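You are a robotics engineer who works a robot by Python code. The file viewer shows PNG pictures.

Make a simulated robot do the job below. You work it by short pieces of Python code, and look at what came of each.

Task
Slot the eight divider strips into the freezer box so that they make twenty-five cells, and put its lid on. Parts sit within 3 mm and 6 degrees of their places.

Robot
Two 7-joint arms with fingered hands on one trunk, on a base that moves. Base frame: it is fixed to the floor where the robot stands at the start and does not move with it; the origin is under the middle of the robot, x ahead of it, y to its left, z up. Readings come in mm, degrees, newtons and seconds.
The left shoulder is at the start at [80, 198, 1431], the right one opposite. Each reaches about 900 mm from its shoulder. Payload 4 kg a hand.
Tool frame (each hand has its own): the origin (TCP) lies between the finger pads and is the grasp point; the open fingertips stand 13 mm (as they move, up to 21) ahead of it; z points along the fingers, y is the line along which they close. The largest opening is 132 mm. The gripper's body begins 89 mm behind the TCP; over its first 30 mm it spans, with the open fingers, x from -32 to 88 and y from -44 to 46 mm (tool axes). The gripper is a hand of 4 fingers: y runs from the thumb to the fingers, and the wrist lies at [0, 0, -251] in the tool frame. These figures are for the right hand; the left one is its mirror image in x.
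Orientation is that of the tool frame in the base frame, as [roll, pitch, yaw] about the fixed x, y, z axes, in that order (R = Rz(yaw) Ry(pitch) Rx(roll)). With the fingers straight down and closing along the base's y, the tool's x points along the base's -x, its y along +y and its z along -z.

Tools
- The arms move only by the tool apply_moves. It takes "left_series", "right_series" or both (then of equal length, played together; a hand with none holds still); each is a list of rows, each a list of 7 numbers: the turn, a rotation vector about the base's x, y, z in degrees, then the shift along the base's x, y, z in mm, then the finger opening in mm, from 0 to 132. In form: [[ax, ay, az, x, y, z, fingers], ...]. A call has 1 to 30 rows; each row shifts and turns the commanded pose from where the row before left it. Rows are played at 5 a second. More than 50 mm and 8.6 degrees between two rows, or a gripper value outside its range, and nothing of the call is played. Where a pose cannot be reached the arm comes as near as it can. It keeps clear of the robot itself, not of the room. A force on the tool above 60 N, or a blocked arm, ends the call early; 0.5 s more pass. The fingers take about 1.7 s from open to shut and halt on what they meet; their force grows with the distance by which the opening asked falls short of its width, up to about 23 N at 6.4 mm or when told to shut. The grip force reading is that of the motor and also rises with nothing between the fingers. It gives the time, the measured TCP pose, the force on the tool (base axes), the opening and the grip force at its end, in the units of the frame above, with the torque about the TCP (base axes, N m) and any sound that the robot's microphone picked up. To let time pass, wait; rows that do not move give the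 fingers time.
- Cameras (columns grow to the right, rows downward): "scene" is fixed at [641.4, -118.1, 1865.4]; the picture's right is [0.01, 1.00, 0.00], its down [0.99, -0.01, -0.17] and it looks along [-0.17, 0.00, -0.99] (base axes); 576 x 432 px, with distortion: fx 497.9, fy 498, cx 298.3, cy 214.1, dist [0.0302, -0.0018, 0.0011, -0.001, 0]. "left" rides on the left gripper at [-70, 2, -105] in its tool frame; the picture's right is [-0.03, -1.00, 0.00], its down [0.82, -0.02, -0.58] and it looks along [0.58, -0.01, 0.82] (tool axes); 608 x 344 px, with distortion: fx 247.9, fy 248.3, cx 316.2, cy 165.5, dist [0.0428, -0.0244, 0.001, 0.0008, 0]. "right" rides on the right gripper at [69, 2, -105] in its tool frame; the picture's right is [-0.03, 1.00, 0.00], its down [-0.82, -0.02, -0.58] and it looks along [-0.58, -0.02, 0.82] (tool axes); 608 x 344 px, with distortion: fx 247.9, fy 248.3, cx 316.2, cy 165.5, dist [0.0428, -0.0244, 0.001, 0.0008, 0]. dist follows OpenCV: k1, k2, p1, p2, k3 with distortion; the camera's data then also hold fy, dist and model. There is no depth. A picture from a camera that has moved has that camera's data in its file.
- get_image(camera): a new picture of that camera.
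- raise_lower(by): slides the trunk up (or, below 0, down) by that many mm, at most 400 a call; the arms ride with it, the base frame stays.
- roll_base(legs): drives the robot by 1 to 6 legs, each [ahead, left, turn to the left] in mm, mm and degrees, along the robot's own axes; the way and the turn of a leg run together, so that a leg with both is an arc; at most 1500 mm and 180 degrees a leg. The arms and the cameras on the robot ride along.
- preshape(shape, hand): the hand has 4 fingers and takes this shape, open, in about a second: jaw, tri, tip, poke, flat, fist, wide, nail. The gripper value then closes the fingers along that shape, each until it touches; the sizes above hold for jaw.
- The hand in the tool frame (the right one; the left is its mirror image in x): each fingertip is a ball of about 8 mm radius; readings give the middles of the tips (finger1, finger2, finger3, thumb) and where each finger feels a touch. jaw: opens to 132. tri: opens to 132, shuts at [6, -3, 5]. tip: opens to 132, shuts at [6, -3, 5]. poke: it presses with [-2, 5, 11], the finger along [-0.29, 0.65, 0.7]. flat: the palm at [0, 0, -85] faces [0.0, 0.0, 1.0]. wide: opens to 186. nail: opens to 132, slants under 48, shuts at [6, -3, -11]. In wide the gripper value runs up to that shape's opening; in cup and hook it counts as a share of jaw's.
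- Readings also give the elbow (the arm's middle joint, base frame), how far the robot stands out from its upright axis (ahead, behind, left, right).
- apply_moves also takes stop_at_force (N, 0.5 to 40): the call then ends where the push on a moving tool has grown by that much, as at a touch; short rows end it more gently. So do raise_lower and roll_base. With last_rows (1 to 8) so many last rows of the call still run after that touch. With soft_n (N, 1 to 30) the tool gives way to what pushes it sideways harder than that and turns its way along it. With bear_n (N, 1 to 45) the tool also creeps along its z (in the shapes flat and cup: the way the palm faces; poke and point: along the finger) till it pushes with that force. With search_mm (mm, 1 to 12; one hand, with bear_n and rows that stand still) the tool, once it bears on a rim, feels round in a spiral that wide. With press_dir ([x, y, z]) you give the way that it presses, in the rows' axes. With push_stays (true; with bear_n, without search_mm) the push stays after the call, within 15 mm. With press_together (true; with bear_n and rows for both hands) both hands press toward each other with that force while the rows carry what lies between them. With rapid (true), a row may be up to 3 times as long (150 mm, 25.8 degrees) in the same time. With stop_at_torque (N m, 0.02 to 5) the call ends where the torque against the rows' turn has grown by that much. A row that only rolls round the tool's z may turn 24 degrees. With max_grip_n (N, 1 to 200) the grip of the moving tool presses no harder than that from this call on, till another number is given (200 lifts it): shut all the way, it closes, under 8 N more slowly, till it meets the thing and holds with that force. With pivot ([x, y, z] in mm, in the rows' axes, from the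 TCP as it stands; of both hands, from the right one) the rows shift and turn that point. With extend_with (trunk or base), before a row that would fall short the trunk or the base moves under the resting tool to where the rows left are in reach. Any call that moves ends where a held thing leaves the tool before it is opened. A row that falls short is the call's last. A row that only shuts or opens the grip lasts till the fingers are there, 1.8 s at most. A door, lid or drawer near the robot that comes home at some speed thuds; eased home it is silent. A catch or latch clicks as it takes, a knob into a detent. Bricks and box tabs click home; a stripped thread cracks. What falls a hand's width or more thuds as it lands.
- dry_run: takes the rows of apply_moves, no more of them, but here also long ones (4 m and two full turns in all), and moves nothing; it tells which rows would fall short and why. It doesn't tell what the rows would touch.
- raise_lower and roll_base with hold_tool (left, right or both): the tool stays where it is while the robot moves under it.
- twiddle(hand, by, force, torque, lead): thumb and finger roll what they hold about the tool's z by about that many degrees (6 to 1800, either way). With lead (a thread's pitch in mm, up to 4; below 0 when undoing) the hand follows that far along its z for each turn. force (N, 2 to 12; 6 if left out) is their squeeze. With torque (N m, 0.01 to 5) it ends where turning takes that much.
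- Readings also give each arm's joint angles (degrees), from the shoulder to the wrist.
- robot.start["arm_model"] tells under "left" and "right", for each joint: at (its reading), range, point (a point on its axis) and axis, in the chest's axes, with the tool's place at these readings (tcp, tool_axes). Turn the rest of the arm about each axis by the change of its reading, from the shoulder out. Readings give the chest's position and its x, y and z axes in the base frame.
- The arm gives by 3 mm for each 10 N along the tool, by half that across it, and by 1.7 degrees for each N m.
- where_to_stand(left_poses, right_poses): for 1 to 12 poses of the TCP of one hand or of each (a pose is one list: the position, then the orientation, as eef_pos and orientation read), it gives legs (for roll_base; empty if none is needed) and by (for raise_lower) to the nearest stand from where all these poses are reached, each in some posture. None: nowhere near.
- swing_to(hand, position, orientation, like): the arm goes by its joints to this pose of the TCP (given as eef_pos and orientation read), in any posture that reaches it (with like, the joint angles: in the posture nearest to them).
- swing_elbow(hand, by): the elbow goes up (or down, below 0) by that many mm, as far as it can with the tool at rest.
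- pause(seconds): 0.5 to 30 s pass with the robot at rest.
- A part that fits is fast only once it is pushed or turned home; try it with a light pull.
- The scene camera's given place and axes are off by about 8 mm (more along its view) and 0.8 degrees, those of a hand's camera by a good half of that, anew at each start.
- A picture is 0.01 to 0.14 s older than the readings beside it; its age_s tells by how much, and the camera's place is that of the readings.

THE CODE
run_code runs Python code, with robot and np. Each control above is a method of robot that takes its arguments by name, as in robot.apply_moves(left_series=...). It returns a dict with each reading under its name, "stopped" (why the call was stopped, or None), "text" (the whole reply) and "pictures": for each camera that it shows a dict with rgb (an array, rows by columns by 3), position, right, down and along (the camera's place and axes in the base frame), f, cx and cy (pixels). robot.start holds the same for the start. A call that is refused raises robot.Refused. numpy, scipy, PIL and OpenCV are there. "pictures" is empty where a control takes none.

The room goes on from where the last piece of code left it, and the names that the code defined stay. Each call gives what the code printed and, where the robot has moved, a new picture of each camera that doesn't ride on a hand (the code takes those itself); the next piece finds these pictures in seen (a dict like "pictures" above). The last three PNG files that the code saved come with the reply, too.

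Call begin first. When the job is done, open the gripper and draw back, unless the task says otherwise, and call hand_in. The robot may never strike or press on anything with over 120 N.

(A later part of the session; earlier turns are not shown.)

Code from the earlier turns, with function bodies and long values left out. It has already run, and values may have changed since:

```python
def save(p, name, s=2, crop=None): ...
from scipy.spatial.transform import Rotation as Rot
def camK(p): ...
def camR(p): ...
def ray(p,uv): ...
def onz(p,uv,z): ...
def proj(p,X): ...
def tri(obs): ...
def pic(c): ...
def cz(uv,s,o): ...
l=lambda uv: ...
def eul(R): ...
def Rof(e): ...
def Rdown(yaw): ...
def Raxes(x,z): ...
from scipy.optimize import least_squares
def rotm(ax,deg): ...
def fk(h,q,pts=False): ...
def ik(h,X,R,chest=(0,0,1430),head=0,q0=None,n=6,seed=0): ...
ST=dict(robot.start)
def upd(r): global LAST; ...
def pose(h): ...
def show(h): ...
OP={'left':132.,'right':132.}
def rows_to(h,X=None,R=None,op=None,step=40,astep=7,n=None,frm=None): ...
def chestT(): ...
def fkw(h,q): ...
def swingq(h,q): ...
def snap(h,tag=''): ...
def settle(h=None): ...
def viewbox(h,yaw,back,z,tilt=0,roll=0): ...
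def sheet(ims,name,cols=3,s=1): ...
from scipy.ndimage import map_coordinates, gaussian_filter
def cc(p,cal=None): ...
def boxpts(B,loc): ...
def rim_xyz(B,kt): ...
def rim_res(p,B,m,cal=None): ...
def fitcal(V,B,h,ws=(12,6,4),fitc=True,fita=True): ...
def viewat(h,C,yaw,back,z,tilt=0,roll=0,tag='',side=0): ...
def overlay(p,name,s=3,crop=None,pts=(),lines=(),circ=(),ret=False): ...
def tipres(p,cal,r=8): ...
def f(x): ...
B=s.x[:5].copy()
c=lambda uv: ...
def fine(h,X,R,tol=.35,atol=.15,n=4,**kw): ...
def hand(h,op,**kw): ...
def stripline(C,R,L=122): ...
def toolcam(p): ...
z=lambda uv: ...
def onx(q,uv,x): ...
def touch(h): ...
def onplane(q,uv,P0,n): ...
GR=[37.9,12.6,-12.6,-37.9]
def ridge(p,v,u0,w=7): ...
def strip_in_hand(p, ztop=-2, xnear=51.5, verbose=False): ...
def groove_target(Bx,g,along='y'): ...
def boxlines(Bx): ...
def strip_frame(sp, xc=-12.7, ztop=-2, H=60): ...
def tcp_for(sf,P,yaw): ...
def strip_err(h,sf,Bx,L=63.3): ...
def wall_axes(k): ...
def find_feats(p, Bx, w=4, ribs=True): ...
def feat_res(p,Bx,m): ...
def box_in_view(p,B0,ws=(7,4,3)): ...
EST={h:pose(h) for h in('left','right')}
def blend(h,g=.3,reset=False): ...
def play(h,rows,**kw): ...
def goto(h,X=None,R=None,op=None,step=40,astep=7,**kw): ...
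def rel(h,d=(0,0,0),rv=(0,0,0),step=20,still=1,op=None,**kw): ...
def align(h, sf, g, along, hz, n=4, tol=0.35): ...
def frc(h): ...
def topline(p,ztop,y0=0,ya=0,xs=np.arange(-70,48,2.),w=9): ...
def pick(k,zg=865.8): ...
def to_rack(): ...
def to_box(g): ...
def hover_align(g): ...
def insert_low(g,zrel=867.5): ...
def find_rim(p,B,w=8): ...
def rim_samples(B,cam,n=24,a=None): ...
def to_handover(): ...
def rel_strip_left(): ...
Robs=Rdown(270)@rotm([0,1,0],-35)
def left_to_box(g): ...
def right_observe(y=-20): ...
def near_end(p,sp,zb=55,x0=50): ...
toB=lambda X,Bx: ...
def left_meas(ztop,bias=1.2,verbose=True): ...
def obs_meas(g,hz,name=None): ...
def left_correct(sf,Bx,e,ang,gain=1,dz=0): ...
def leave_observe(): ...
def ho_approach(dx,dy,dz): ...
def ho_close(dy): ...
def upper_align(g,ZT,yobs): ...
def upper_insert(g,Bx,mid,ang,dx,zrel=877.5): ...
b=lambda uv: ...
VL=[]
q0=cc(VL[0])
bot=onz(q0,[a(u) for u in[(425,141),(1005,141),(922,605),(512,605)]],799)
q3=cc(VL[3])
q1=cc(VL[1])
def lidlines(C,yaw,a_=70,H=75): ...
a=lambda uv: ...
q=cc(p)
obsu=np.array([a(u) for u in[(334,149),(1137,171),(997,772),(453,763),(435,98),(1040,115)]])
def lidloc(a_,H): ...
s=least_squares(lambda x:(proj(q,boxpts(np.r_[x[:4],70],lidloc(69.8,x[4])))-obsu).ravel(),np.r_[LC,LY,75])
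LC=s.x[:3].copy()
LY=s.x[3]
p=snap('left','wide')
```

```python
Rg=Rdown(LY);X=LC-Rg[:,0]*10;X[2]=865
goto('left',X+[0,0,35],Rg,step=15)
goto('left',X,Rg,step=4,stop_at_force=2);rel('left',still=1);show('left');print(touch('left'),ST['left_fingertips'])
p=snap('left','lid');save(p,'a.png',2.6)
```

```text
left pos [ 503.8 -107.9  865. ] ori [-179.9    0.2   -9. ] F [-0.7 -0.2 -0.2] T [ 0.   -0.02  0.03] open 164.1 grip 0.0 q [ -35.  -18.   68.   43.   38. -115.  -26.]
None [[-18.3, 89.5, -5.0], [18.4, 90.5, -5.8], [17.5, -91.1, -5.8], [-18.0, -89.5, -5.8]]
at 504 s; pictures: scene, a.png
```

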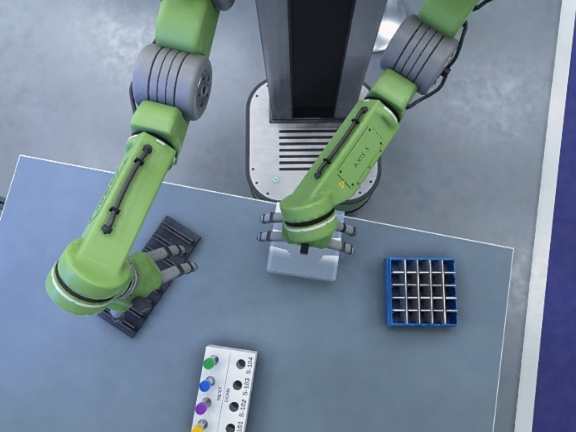

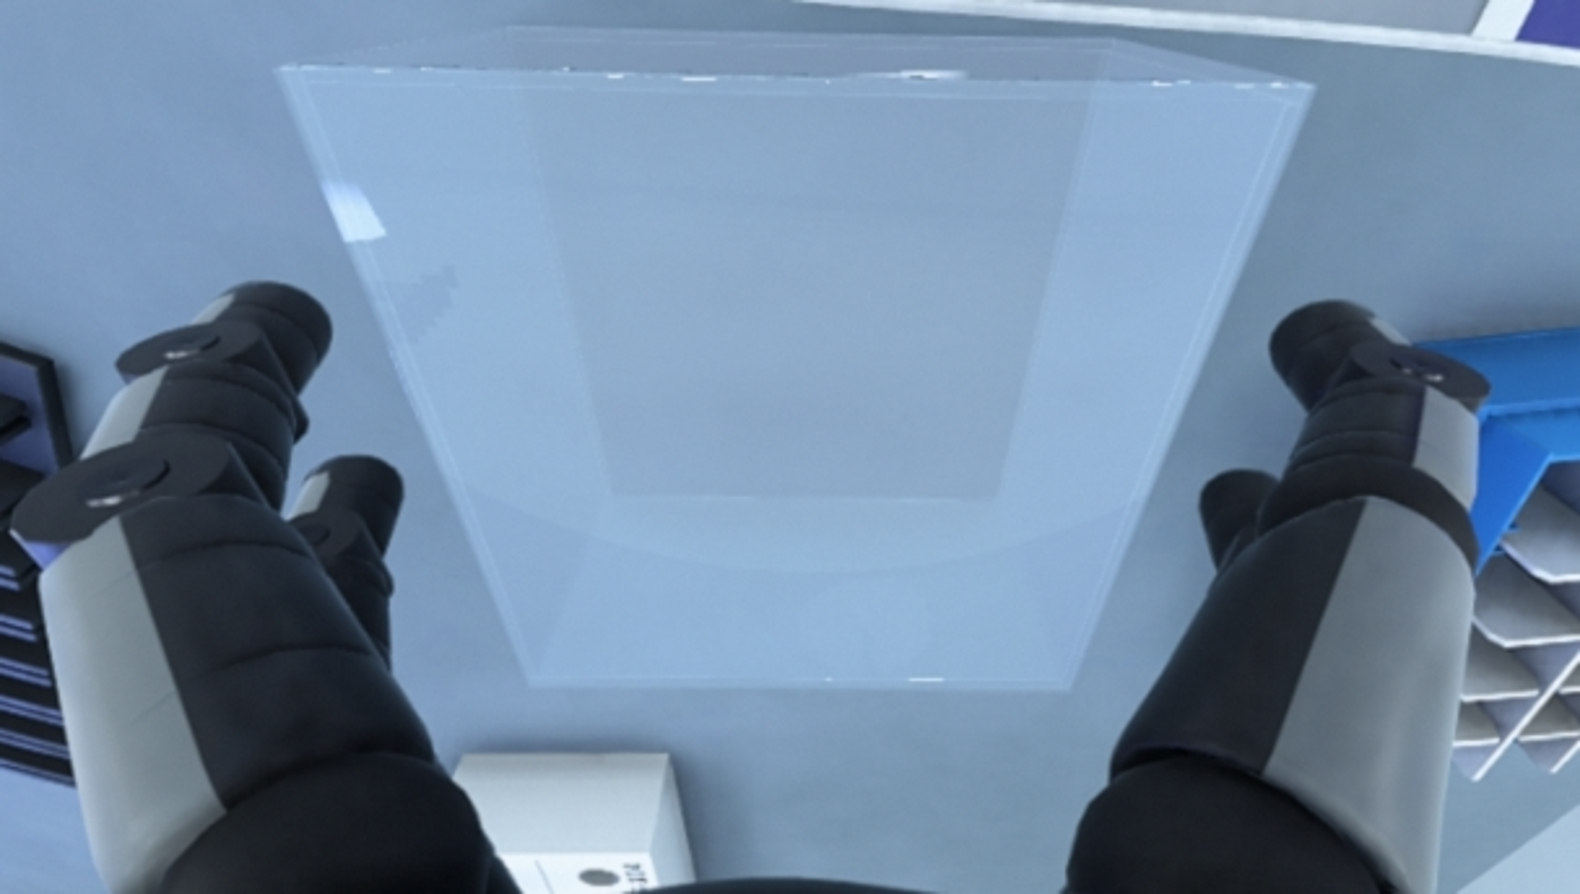

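```python
a=lambda uv:cz(uv,2.6,(0,0))
def lid_in_hand(p,us,H=72.):
    qt=toolcam(p);obsu=np.array([a(u) for u in us])
    def pts(x):
        R=Rot.from_rotvec(np.radians(x[3:6])).as_matrix();loc=lidloc(69.8,x[6])*[1,-1,-1]
        return loc[:len(us)]@R.T+x[:3]
    s=least_squares(lambda x:np.r_[(proj(qt,pts(x))-obsu).ravel(),(x[6]-H)*.3],[10,0,-7,0,0,0,H]);return s.x,np.abs(s.fun).max()
print(lid_in_hand(p,[(276,67),(1315,86),(1071,690),(529,686),(508,27),(1113,39)]))
play('left',[[0]*6+[o] for o in(156,150,146,142,138,134,128,128,128)],max_grip_n=16);show('left');print(touch('left'),ST['left_fingertips'])
if ST['left_finger_force']>8:
    rel('left',(0,0,12),step=3,still=3);show('left');print(frc('left'),touch('left'))
p=snap('left','lid');save(p,'a.png',2.6)
```

```text
(array([ 9.38, -0.44, -5.21,  0.43,  0.35, -0.2 , 76.33]), np.float64(1.2978898239142522))
left pos [ 502.6 -107.6  864.9] ori [-179.8    0.2   -9. ] F [0.1 0.  2.5] T [ 0.04 -0.02 -0.03] open 131.2 grip 11.2 q [ -35.  -18.   68.   43.   38. -115.  -26.]
[[-17.5, 70.2, -7.8], [18.1, 69.5, -8.5], [18.5, -69.8, -6.5], [-17.9, -70.2, -7.0]] [[-18.2, 76.2, 2.9], [17.9, 75.5, 4.1], [18.1, -75.9, 2.8], [-17.4, -75.7, 2.9]]
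left pos [ 503.2 -107.6  876.9] ori [-179.9    0.2   -9. ] F [-0.3  0.7 -0.5] T [ 0.04 -0.03  0.02] open 137.1 grip 16.1 q [ -35.  -19.   70.   44.   39. -117.  -25.]
[ 0.2  -0.05 -1.22] [[-17.9, 70.8, -6.8], [18.1, 70.3, -6.0], [18.1, -70.1, -5.7], [-18.2, -70.3, -6.7]]
at 510 s; pictures: scene, a.png
```

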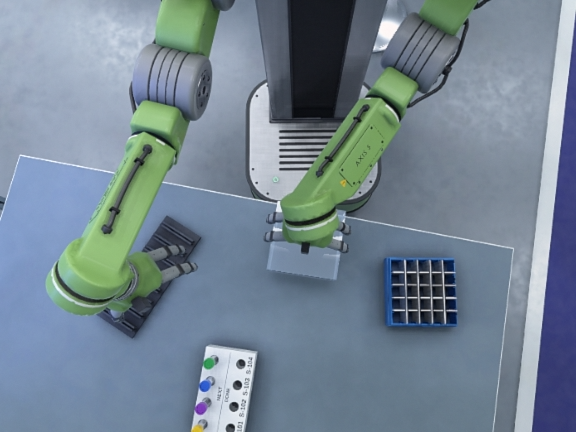

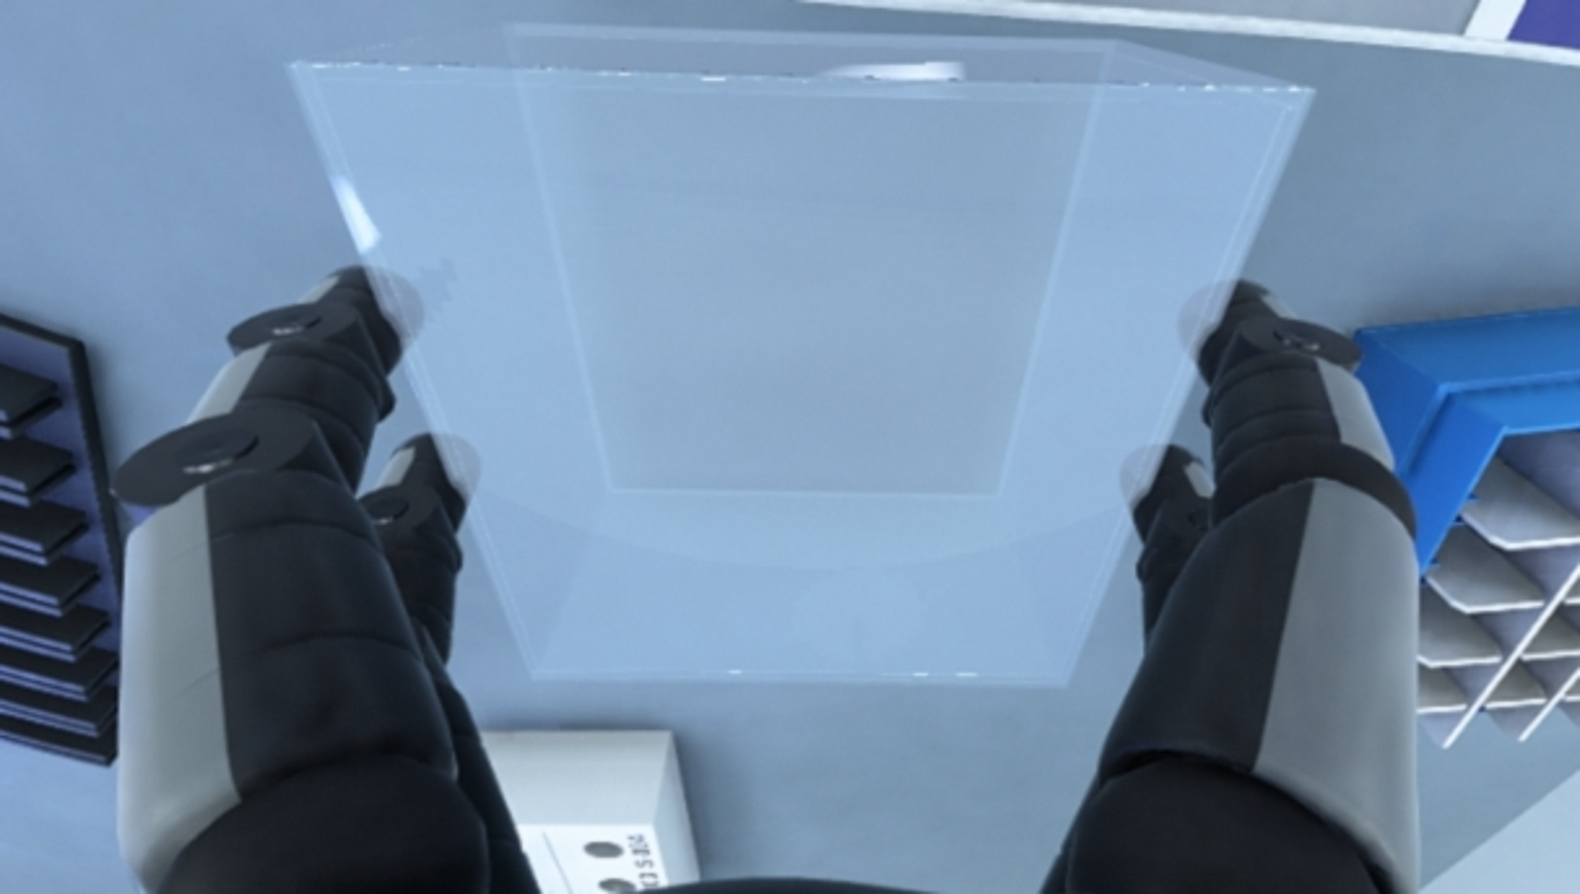

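```python
p0=p
upd(robot.pause(seconds=4));print(frc('left'),touch('left'),ST['left_fingertips'],ST['left_finger_force'])
p=snap('left','lid')
def rowedge(p,u,v0,sg):
    vv=np.arange(v0-6,v0+6,.1);f=np.mean([map_coordinates(p['rgb'][...,2].astype(float),[vv,np.full_like(vv,u+d)],order=1) for d in range(-15,16)],0)
    return vv[np.argmax(sg*np.gradient(gaussian_filter(f,6)))]
print([ (rowedge(q_,230,262,-1),rowedge(q_,400,263,-1)) for q_ in(p0,p)])
LH=lid_in_hand(p,[(287,62),(1316,90),(1064,687),(532,681),(505,23),(1117,41)]);print(LH)
save(p,'a.png',2.6)
```

```text
[ 0.03  0.03 -1.23] [[-18.7, 70.5, -4.9], [17.7, 70.4, -4.0], [17.9, -69.5, -3.3], [-19.0, -68.3, -4.4]] [[-18.5, 76.3, 2.5], [18.5, 76.5, 3.0], [18.5, -75.3, 4.2], [-18.2, -74.8, 3.1]] 14.3
[(np.float64(261.50000000000125), np.float64(264.0000000000016)), (np.float64(266.80000000000246), np.float64(258.0000000000002))]
(array([10.48,  0.73, -3.84,  0.1 ,  0.06,  0.31, 73.75]), np.float64(1.096577741170222))
at 514 s; pictures: scene, a.png
```

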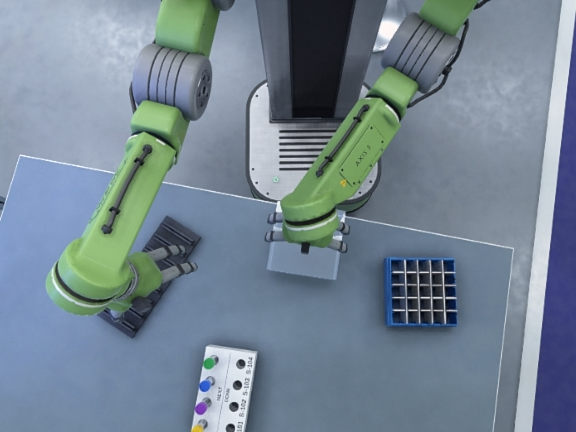

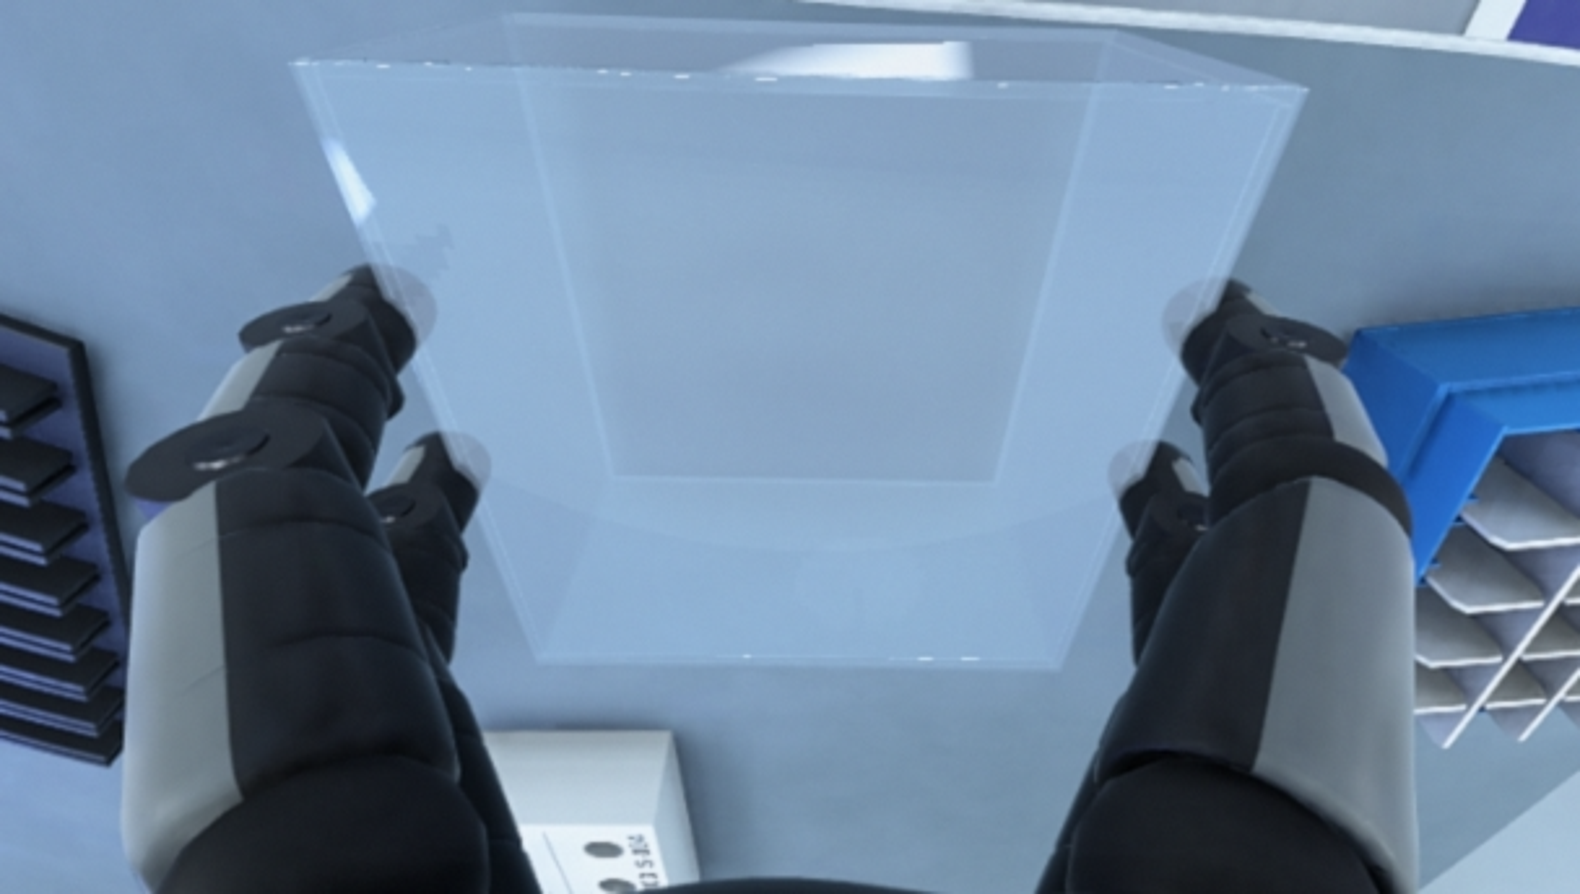

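```python
rel('left',Rdown(LY)@[55,0,0],step=12,still=0);print(touch('left'),ST['left_finger_force'])
rel('left',(0,0,-12),step=1.5,still=0,stop_at_force=1.5);show('left');print(touch('left'))
play('left',[[0]*6+[o] for o in (140,150,165,165)]);show('left');print(touch('left'))
p=snap('left','lid');save(p,'a.png',2.6)
```

```text
[[-18.5, 70.7, -4.2], [17.6, 70.8, -1.4], [16.8, -70.5, -3.2], [-19.3, -69.2, -4.6]] 9.4
STOPPED: stopped in row 6 (left hand): the force on the tool changed by as much as was asked; the commanded pose now lies on the row's line, as far along as the tool got
left pos [ 556.4 -115.9  872.2] ori [-179.9   -0.2   -9. ] F [ 0.2 -0.1 -0.6] T [-0.08 -0.05  0.02] open 128.2 grip 15.0 q [ -32.   -4.   62.   35.   36. -112.  -30.]
[[-18.3, 70.4, -1.6], [18.3, 70.2, -1.7], [17.9, -68.9, -2.4], [-18.7, -69.0, -2.3]]
left pos [ 557.8 -115.2  872.9] ori [-179.8   -0.1   -9. ] F [-0.5  0.1 -0.8] T [ 0.02  0.   -0.02] open 163.8 grip 0.2 q [ -32.   -4.   61.   34.   36. -112.  -30.]
None
at 520 s; pictures: scene, a.png
```

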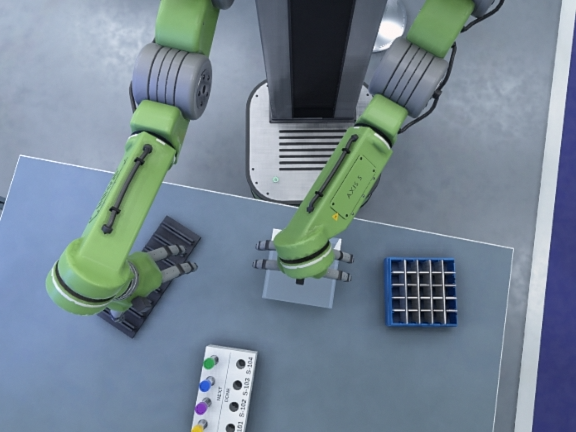

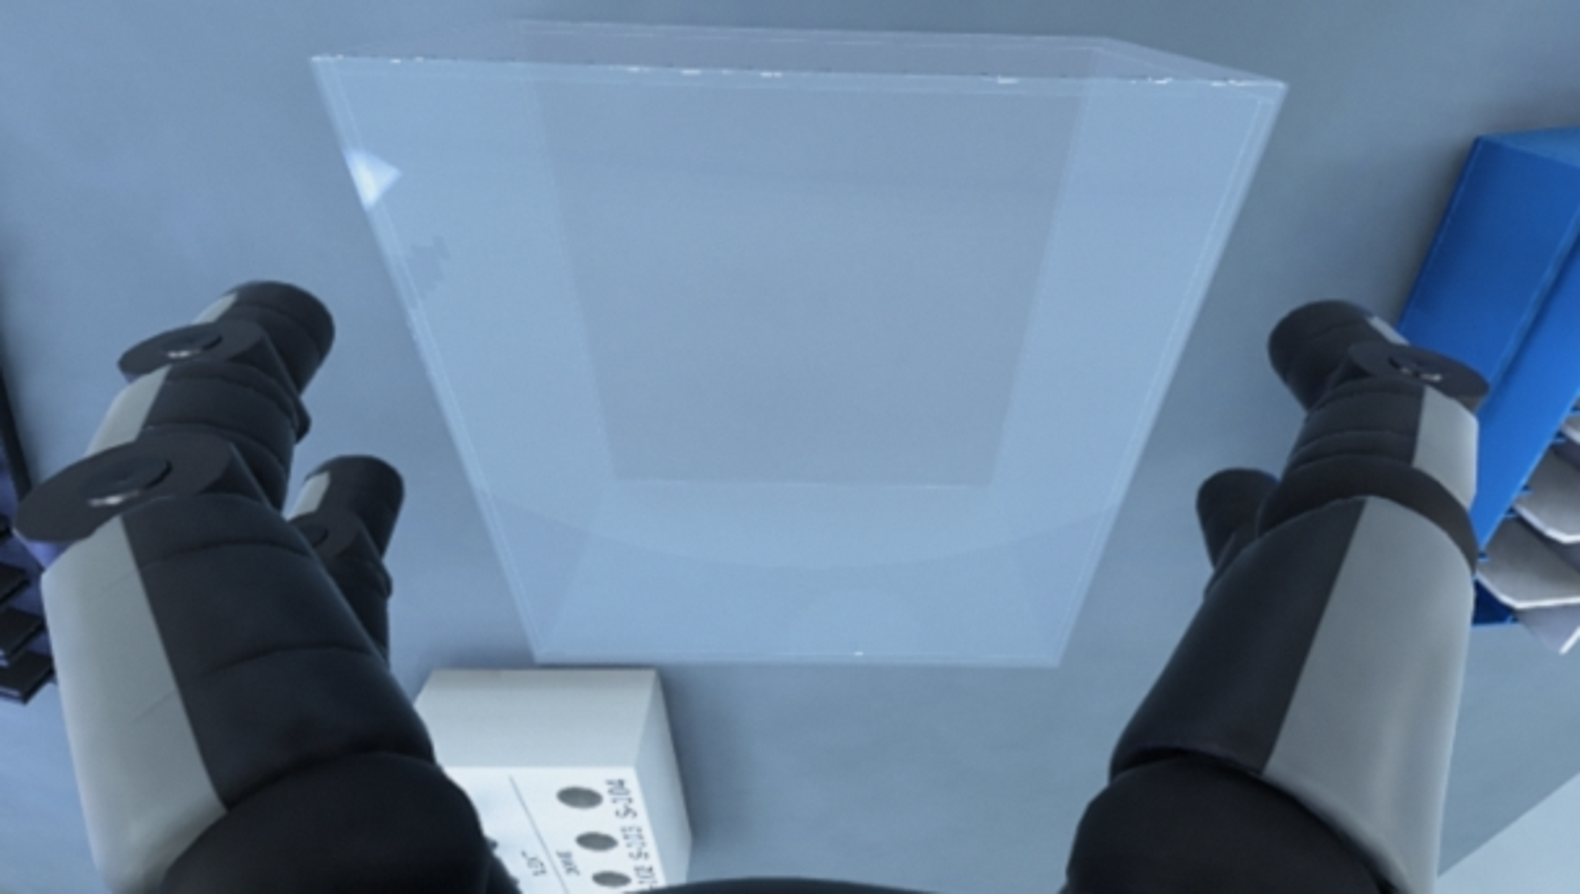

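```python
def faredge(p):
    im=p['rgb'][...,0].astype(float);f=im[235:300,250:380].mean(1);g=np.gradient(gaussian_filter(f,1));j=np.argmin(g[1:-1])+1
    return 235+j+.5*(g[j-1]-g[j+1])/(g[j-1]-2*g[j]+g[j+1])
def tz(h='left'):
    t=touch(h);return None if not t else [None if v is None else v[2] for v in t]
Rg=EST['left'][1]
rel('left',Rg@[4,0,0]+[0,0,-11],step=3,still=1,stop_at_force=2);show('left')
play('left',[[0]*6+[o] for o in(156,150,146,142,138,134,134,134)],max_grip_n=200);show('left');print(touch('left'),ST['left_fingertips'],faredge(snap('left')))
rel('left',(0,0,7),step=3,still=1)
for i in range(5):
    print(ST['time'],ST['left_opening'],ST['left_finger_force'],frc('left'),tz(),round(faredge(snap('left')),2))
    upd(robot.pause(seconds=1.5))
p=snap('left','lid');save(p,'a.png',2.6)
```

```text
left pos [ 561.2 -114.9  861.7] ori [-179.8   -0.1   -9. ] F [-0.1  0.2 -0.3] T [-0.02  0.01 -0.01] open 163.8 grip 0.0 q [ -32.   -2.   59.   34.   35. -110.  -31.]
left pos [ 561.  -115.2  862.6] ori [-179.6    0.    -9. ] F [-0.1  0.9  2.8] T [0.25 0.07 0.02] open 130.5 grip 7.8 q [ -32.   -2.   59.   34.   35. -110.  -31.]
[[-18.4, 70.0, -11.6], [18.1, 69.9, -10.9], [17.9, -68.3, -10.1], [-18.9, -70.0, -9.7]] [[-16.9, 75.5, 3.4], [18.3, 75.9, 3.7], [18.3, -74.9, 3.1], [-17.4, -76.1, 4.5]] 265.8078606978343
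525.7 128.1 4.3 [ 1.3  0.5 -1.3] [-10.2, -10.0, -7.3, -8.5] 262.56
527.2 140.2 19.2 [-0.07  0.26 -1.22] [-9.2, -8.3, -8.5, -8.1] 259.85
528.7 130.8 9.0 [-0.06  0.01 -1.09] [-7.9, -8.7, -6.0, -7.3] 259.17
530.2 131.5 2.6 [ 0.   -0.14 -0.87] [-6.7, -7.6, -6.0, -7.6] 259.18
531.7 130.8 16.4 [-0.09  0.04 -0.12] [-6.1, -6.4, -5.9, -5.9] 257.92
at 533 s; pictures: scene, a.png
```

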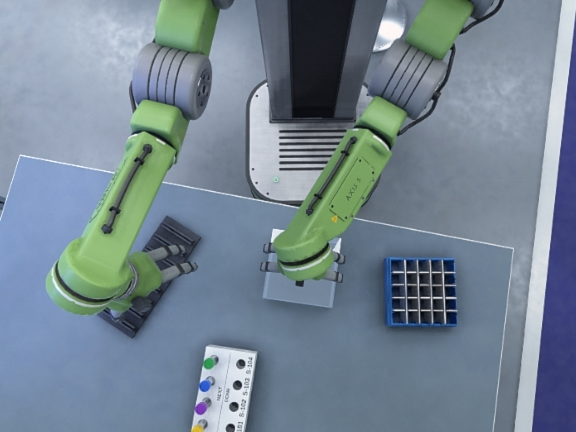

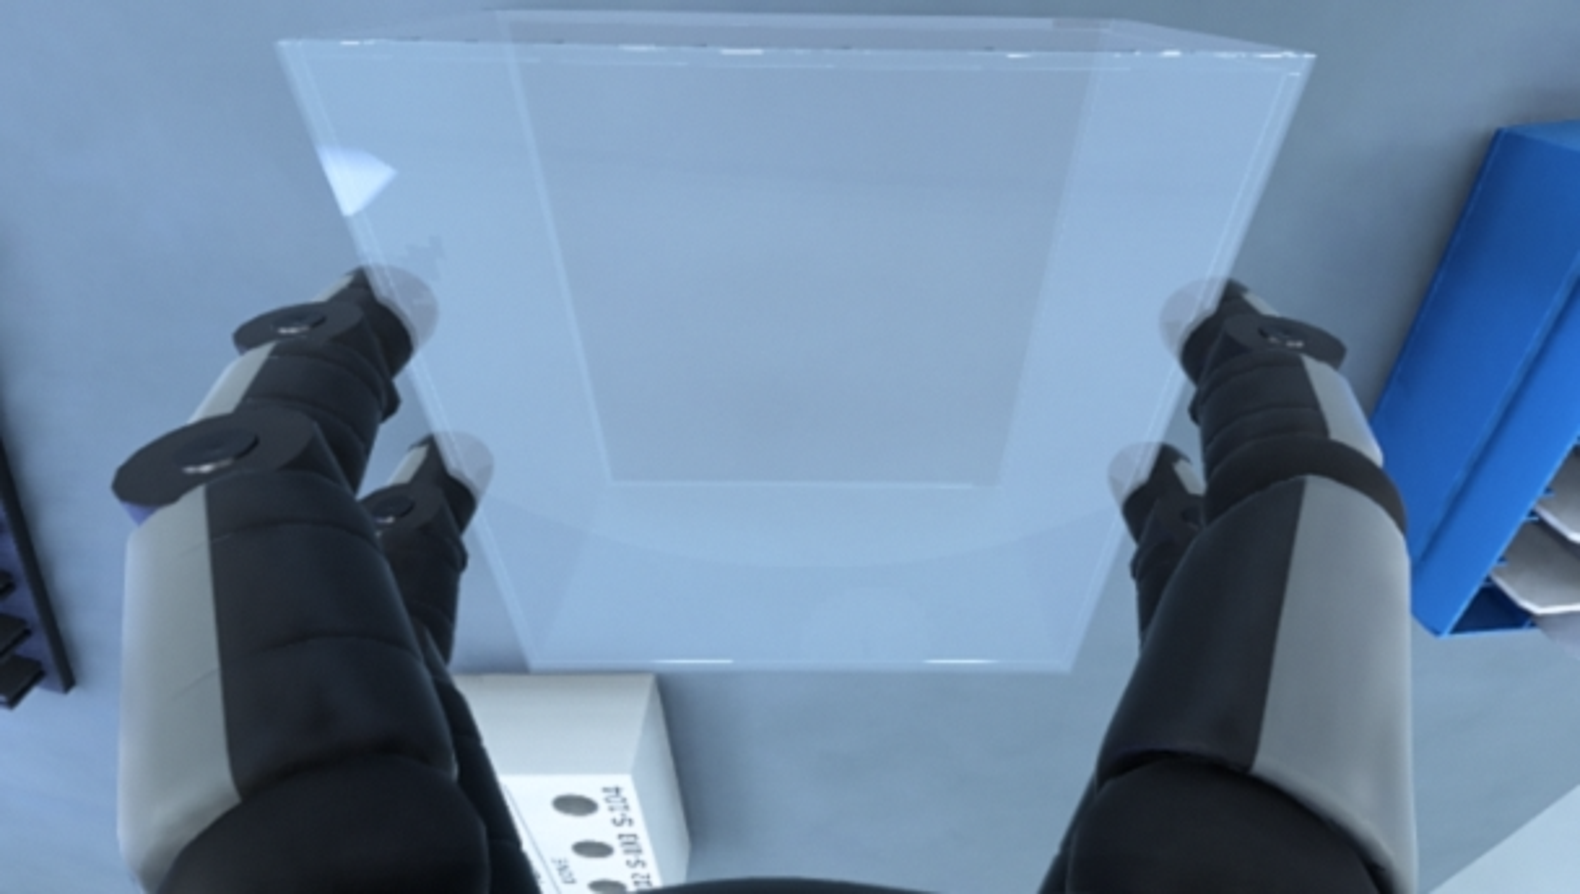

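```python
play('left',[[0]*6+[o] for o in (140,150,165,165)])
z0=EST['left'][0][2]
rel('left',[0,0,862-z0],step=3,still=1,stop_at_force=2);show('left')
play('left',[[0]*6+[o] for o in(156,150,146,142,0,0)]);show('left');print(touch('left'),ST['left_fingertips'],faredge(snap('left')))
rel('left',(0,0,9),step=3,still=1)
for i in range(5):
    print(ST['time'],ST['left_opening'],ST['left_finger_force'],frc('left'),tz(),round(faredge(snap('left')),2))
    upd(robot.pause(seconds=1.5))
print(ST['left_fingertips'])
p=snap('left','lid');save(p,'a.png',2.6)
```

```text
left pos [ 561.6 -116.9  862.8] ori [-179.8    0.    -9.1] F [0.7 1.  0.4] T [ 0.04 -0.01  0.  ] open 165.8 grip 0.0 q [ -32.   -2.   59.   34.   36. -110.  -31.]
left pos [ 560.1 -115.8  864.3] ori [-179.8   -0.1   -9.1] F [-0.2 -0.4  2.6] T [-0.01 -0.02 -0.01] open 135.8 grip 23.1 q [ -32.   -2.   59.   34.   36. -111.  -31.]
[[-18.2, 70.9, -10.1], [19.0, 69.8, -9.5], [18.2, -70.4, -9.0], [-18.1, -69.4, -8.6]] [[-18.1, 76.4, 4.1], [18.3, 75.2, 3.4], [17.8, -75.1, 4.1], [-17.9, -75.1, 4.3]] 262.6913758632892
539.5 128.4 22.9 [-0.3  0.7 -0.4] [-9.8, -9.6, -9.3, -7.0] 262.77
541.0 128.4 23.1 [ 0.05 -0.05 -1.18] [-8.9, -9.0, -9.9, -8.3] 262.7
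542.5 128.4 23.0 [-0.03  0.07 -1.31] [-8.4, -9.1, -8.1, -7.0] 262.68
544.0 128.3 23.5 [ 0.03  0.28 -1.04] [-9.2, -9.2, -9.2, -8.5] 262.58
545.5 128.3 23.2 [ 0.03  0.07 -1.08] [-9.2, -9.4, -9.2, -9.4] 262.58
[[-18.1, 76.4, 4.1], [18.3, 75.2, 3.4], [17.8, -75.1, 4.1], [-18.0, -75.6, 3.5]]
at 547 s; pictures: scene, a.png
```

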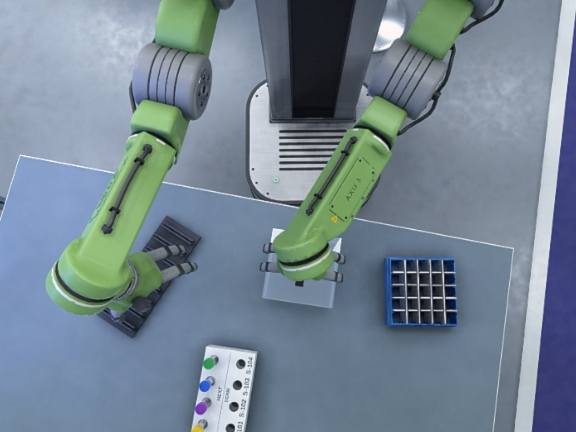

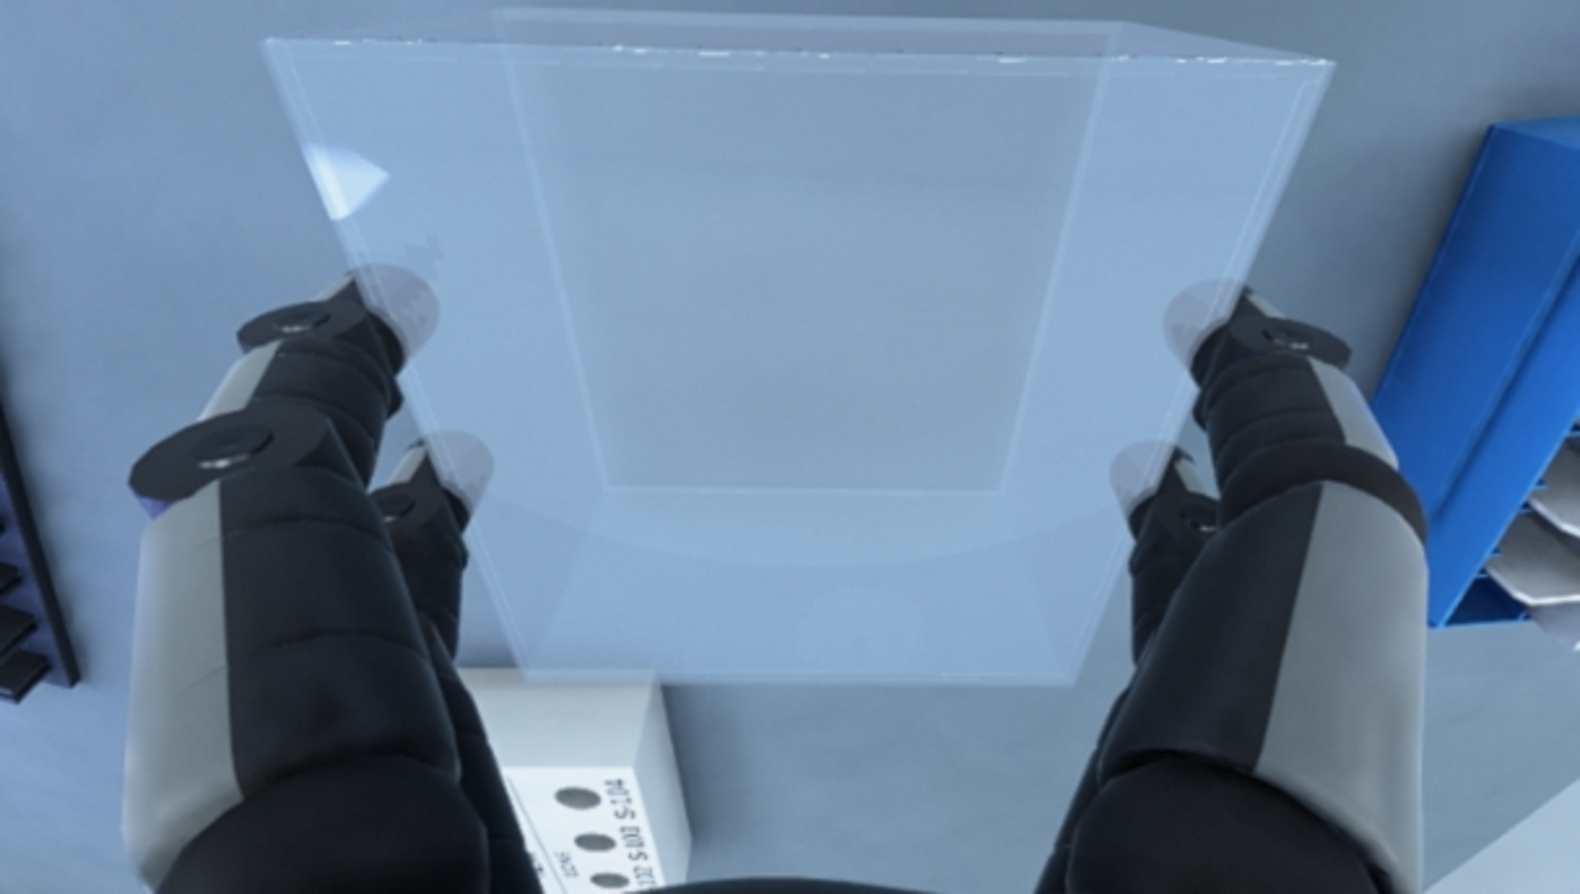

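```python
LH,e=lid_in_hand(p,[(263,39),(1336,63),(1075,686),(524,682),(494,9),(1126,23)],73);print(LH,e)
Rlid=Rot.from_rotvec(np.radians(LH[3:6])).as_matrix();lf=(LH[:3]+Rlid[:,2]*73,Rlid)
B[:2]=(616.7,126);B[3]=-1.15
rel('left',(0,0,90),step=12,still=0);print(tz())
X,R=tcp_for(lf,[B[0],B[1],873],B[3]);print(X,eul(R))
goto('left',X+[0,0,25],R,step=20);print(tz())
goto('left',X,R,step=8);rel('left',still=1);show('left');print(tz(),faredge(snap('left')))
rows=rows_to('right',(617,-150,985),Robs,frm=EST['right']);print(robot.dry_run(right_series=rows)['text'])
play('right',rows);goto('right',(617,-90,900),Robs,step=20,stop_at_force=3);rel('right',still=1);show('right')
pl=snap('left','lidh');pr=snap('right','lido');save(pl,'a.png',2.6);save(pr,'b.png',6,(200,90,430,290))
```

```text
[ 6.62 -0.13 -6.75  0.03  0.2  -0.05 72.85] 0.7861579080814636
[-9.9, -8.8, -9.1, -8.3]
[610.06 126.01 939.27] [179.97   0.2   -1.2 ]
[-8.7, -9.3, -7.9, -7.7]
left pos [609.9 126.4 939.3] ori [179.9   0.1  -1.2] F [-0.7 -0.7 -1.4] T [-0.01  0.06  0.01] open 127.8 grip 23.0 q [   0.  -11.   74.   39.   46. -128.  -46.]
[-9.0, -8.8, -8.6, -8.3] 261.83884084467513
every row is in reach
right fingertips at the last pose, as now bent (base frame): [[544.0, -162.0, 970.0], [544.0, -133.0, 991.0], [692.0, -133.0, 990.0], [692.0, -162.0, 970.0]]
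right pos [618.  -89.4 899.2] ori [180.   35.1 -90. ] F [0.2 0.  0.1] T [ 0.02 -0.02  0.01] open 131.8 grip 0.1 q [  -4.   -1.   46.   50.   72. -112. -137.]
at 562 s; pictures: scene, a.png, b.png
```

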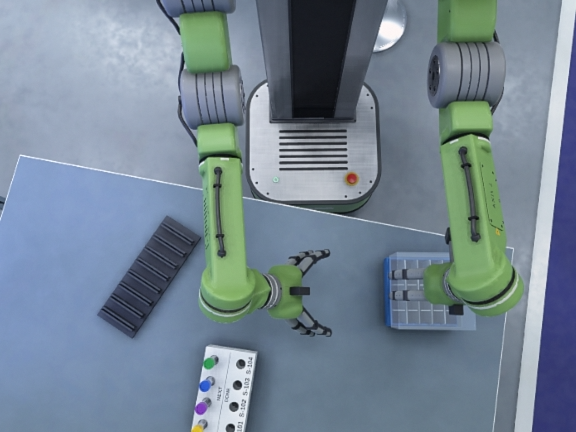

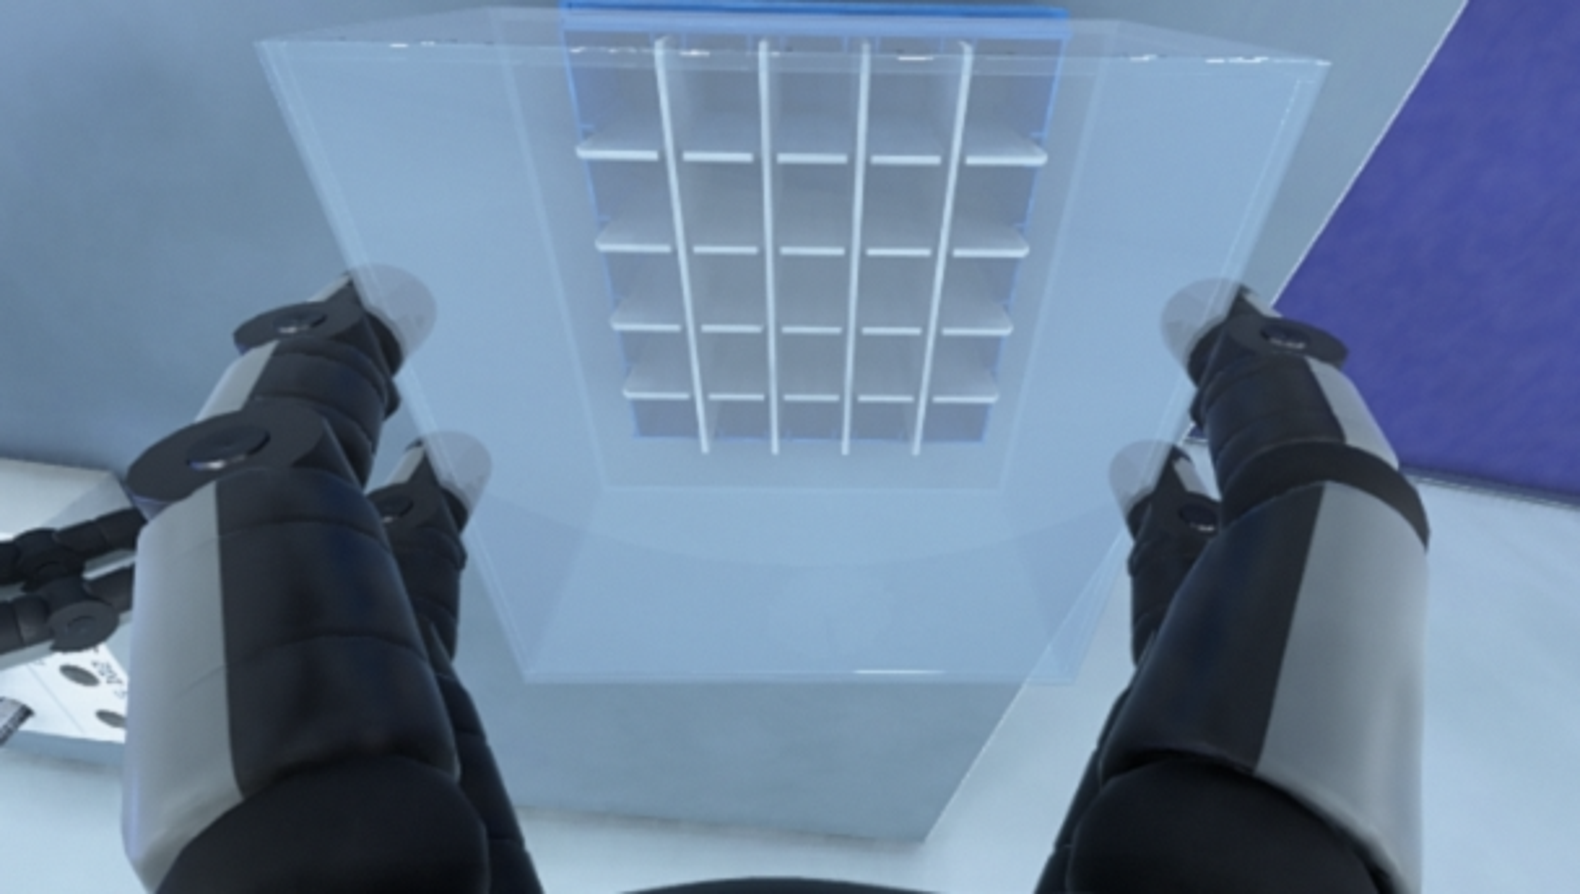

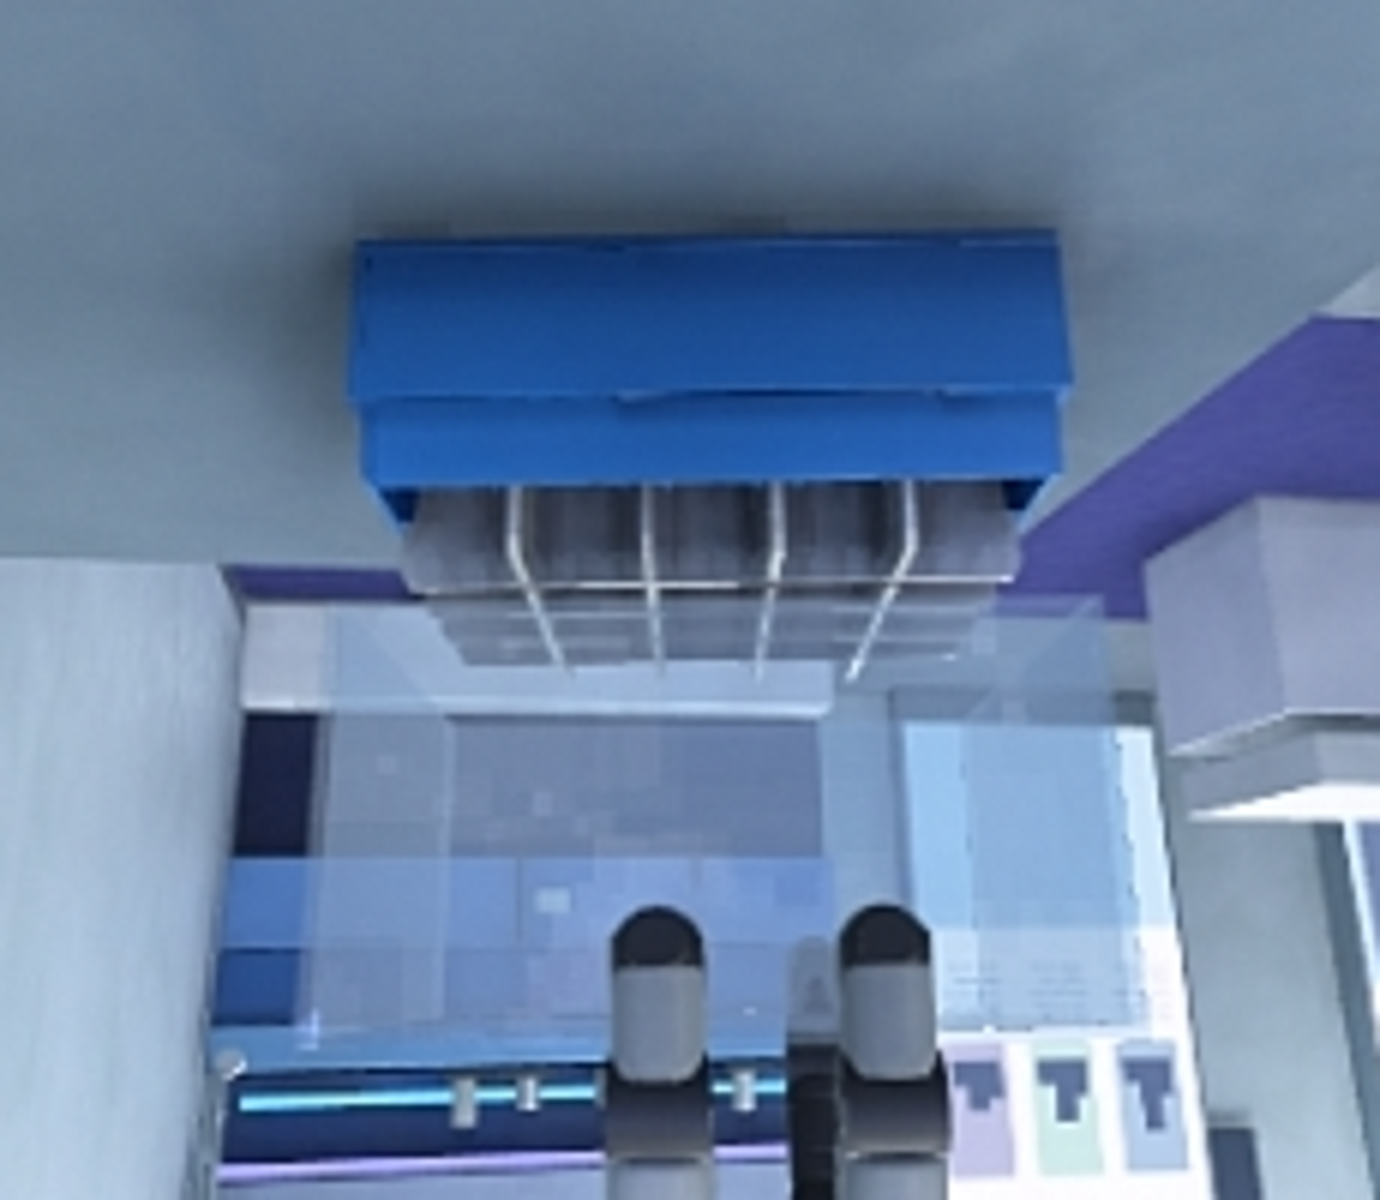

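```python
def box_from_grid(p,us,locs,B0):
    q=cc(p);obsu=np.array([a(u) for u in us])
    s=least_squares(lambda x:np.r_[(proj(q,boxpts(np.r_[x,66],locs))-obsu).ravel(),(x[2]-B0[2])*.3],B0[:4]);return np.r_[s.x,B0[4]],np.abs(s.fun).max()
def grid_refine(p,Bx):
    q=cc(p);G=p['rgb'][...,0].astype(float)
    for it in range(2):
        M=[]
        for ax in(0,1):
            for g0 in GR:
                for t in(-52,-47,-28,-23,-3,3,23,28,47,52):
                    loc=np.array([t,g0,14.5] if ax==0 else [g0,t,14.5]);al=np.eye(3)[ax];u,u2=proj(q,boxpts(Bx,[loc,loc+al]))
                    tt=(u2-u)/np.linalg.norm(u2-u);n=np.array([-tt[1],tt[0]]);s_=np.arange(-4,4.01,.1)
                    f=np.mean([map_coordinates(G,(u+s_[:,None]*n+d*tt).T[::-1],order=1) for d in(-1,0,1)],0);f=gaussian_filter(f,4)
                    w=np.clip(f-(f.max()-.4*(f.max()-f.min())),0,None)
                    if f.max()-f.min()>15 and w[0]==0 and w[-1]==0:M.append([*loc,*(u+n*(w*s_).sum()/w.sum()),*n,0])
        M=np.array(M);s=least_squares(lambda x:np.r_[feat_res(p,np.r_[x,66],M),(x[2]-B[2])*.3],Bx[:4],loss='soft_l1',f_scale=.3);Bx=np.r_[s.x,B[4]]
    return Bx,len(M),np.std(s.fun)
Bx,n,e=grid_refine(pl,B);print(Bx,n,e)
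LH,e=lid_in_hand(pl,[(255,41),(1331,62),(1074,684),(524,681),(487,7),(1121,21)],73);print(LH,e)
def lid_err(p,LH,Bx):
    Rl_=Rot.from_rotvec(np.radians(LH[3:6])).as_matrix();o=p['tcp']+p['R']@(LH[:3]+Rl_[:,2]*LH[6]);Rw=rotm([0,0,1],-Bx[3])@p['R']@Rl_
    return toB(o,Bx),eul(Rw@np.diag([1,-1,-1]))
print(lid_err(pl,LH,Bx))
q=cc(pr);b=lambda uv:cz(uv,6,(200,90));n_=rotm([0,0,1],B[3])@[0,1,0]
for u in[(357,241),(1057,229),(348,402),(1073,384),(327,607),(1103,596),(298,1040),(1148,1035)]:
    print(u,toB(onplane(q,b(u),boxpts(B,[0,-70,0])[0],n_),B)[0])
```

```text
[616.24 125.92 843.82  -1.11  66.04] 80 0.15267012640957223
[ 5.49  0.56 -5.03 -0.24 -0.04  0.02 72.87] 0.6610023979557695
(array([-0.31, -1.62, 27.34]), array([-0.34,  0.14, -0.11]))
(357, 241) [ 68.12 -70.   -48.7 ]
(1057, 229) [-70.38 -70.   -48.81]
(348, 402) [ 67.84 -70.   -14.44]
(1073, 384) [-70.03 -70.   -15.55]
(327, 607) [ 69.15 -70.    25.36]
(1103, 596) [-70.96 -70.    26.  ]
(298, 1040) [ 68.81 -70.    97.38]
(1148, 1035) [-69.53 -70.    99.34]
at 562 s; pictures: none, as the robot has not moved
```

```python
play('left',[[0,0,.1,0,1.4,0,0]]+[[0,0,0,0,0,-2.2,0]]*10+[[0]*7]*2,stop_at_force=3);show('left');print(frc('left'),tz())
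pl=snap('left','lidh');pr=snap('right','lido');save(pl,'a.png',2.6);save(pr,'b.png',6,(200,90,430,290))
Bx,n,e=grid_refine(pl,B);print(Bx,n,e,faredge(pl))
```

```text
left pos [610.3 127.9 916.9] ori [179.9   0.3  -0.8] F [-0.7  0.5 -1.5] T [0.   0.03 0.02] open 132.0 grip 23.4 q [   0.  -10.   71.   38.   43. -123.  -48.]
[ 0.13  0.54 -0.83] [-9.3, -9.9, -8.7, -8.1]
[615.95 126.09 843.67  -1.02  66.04] 76 0.16957301350676626 261.7525523455977
at 565 s; pictures: scene, a.png, b.png
```

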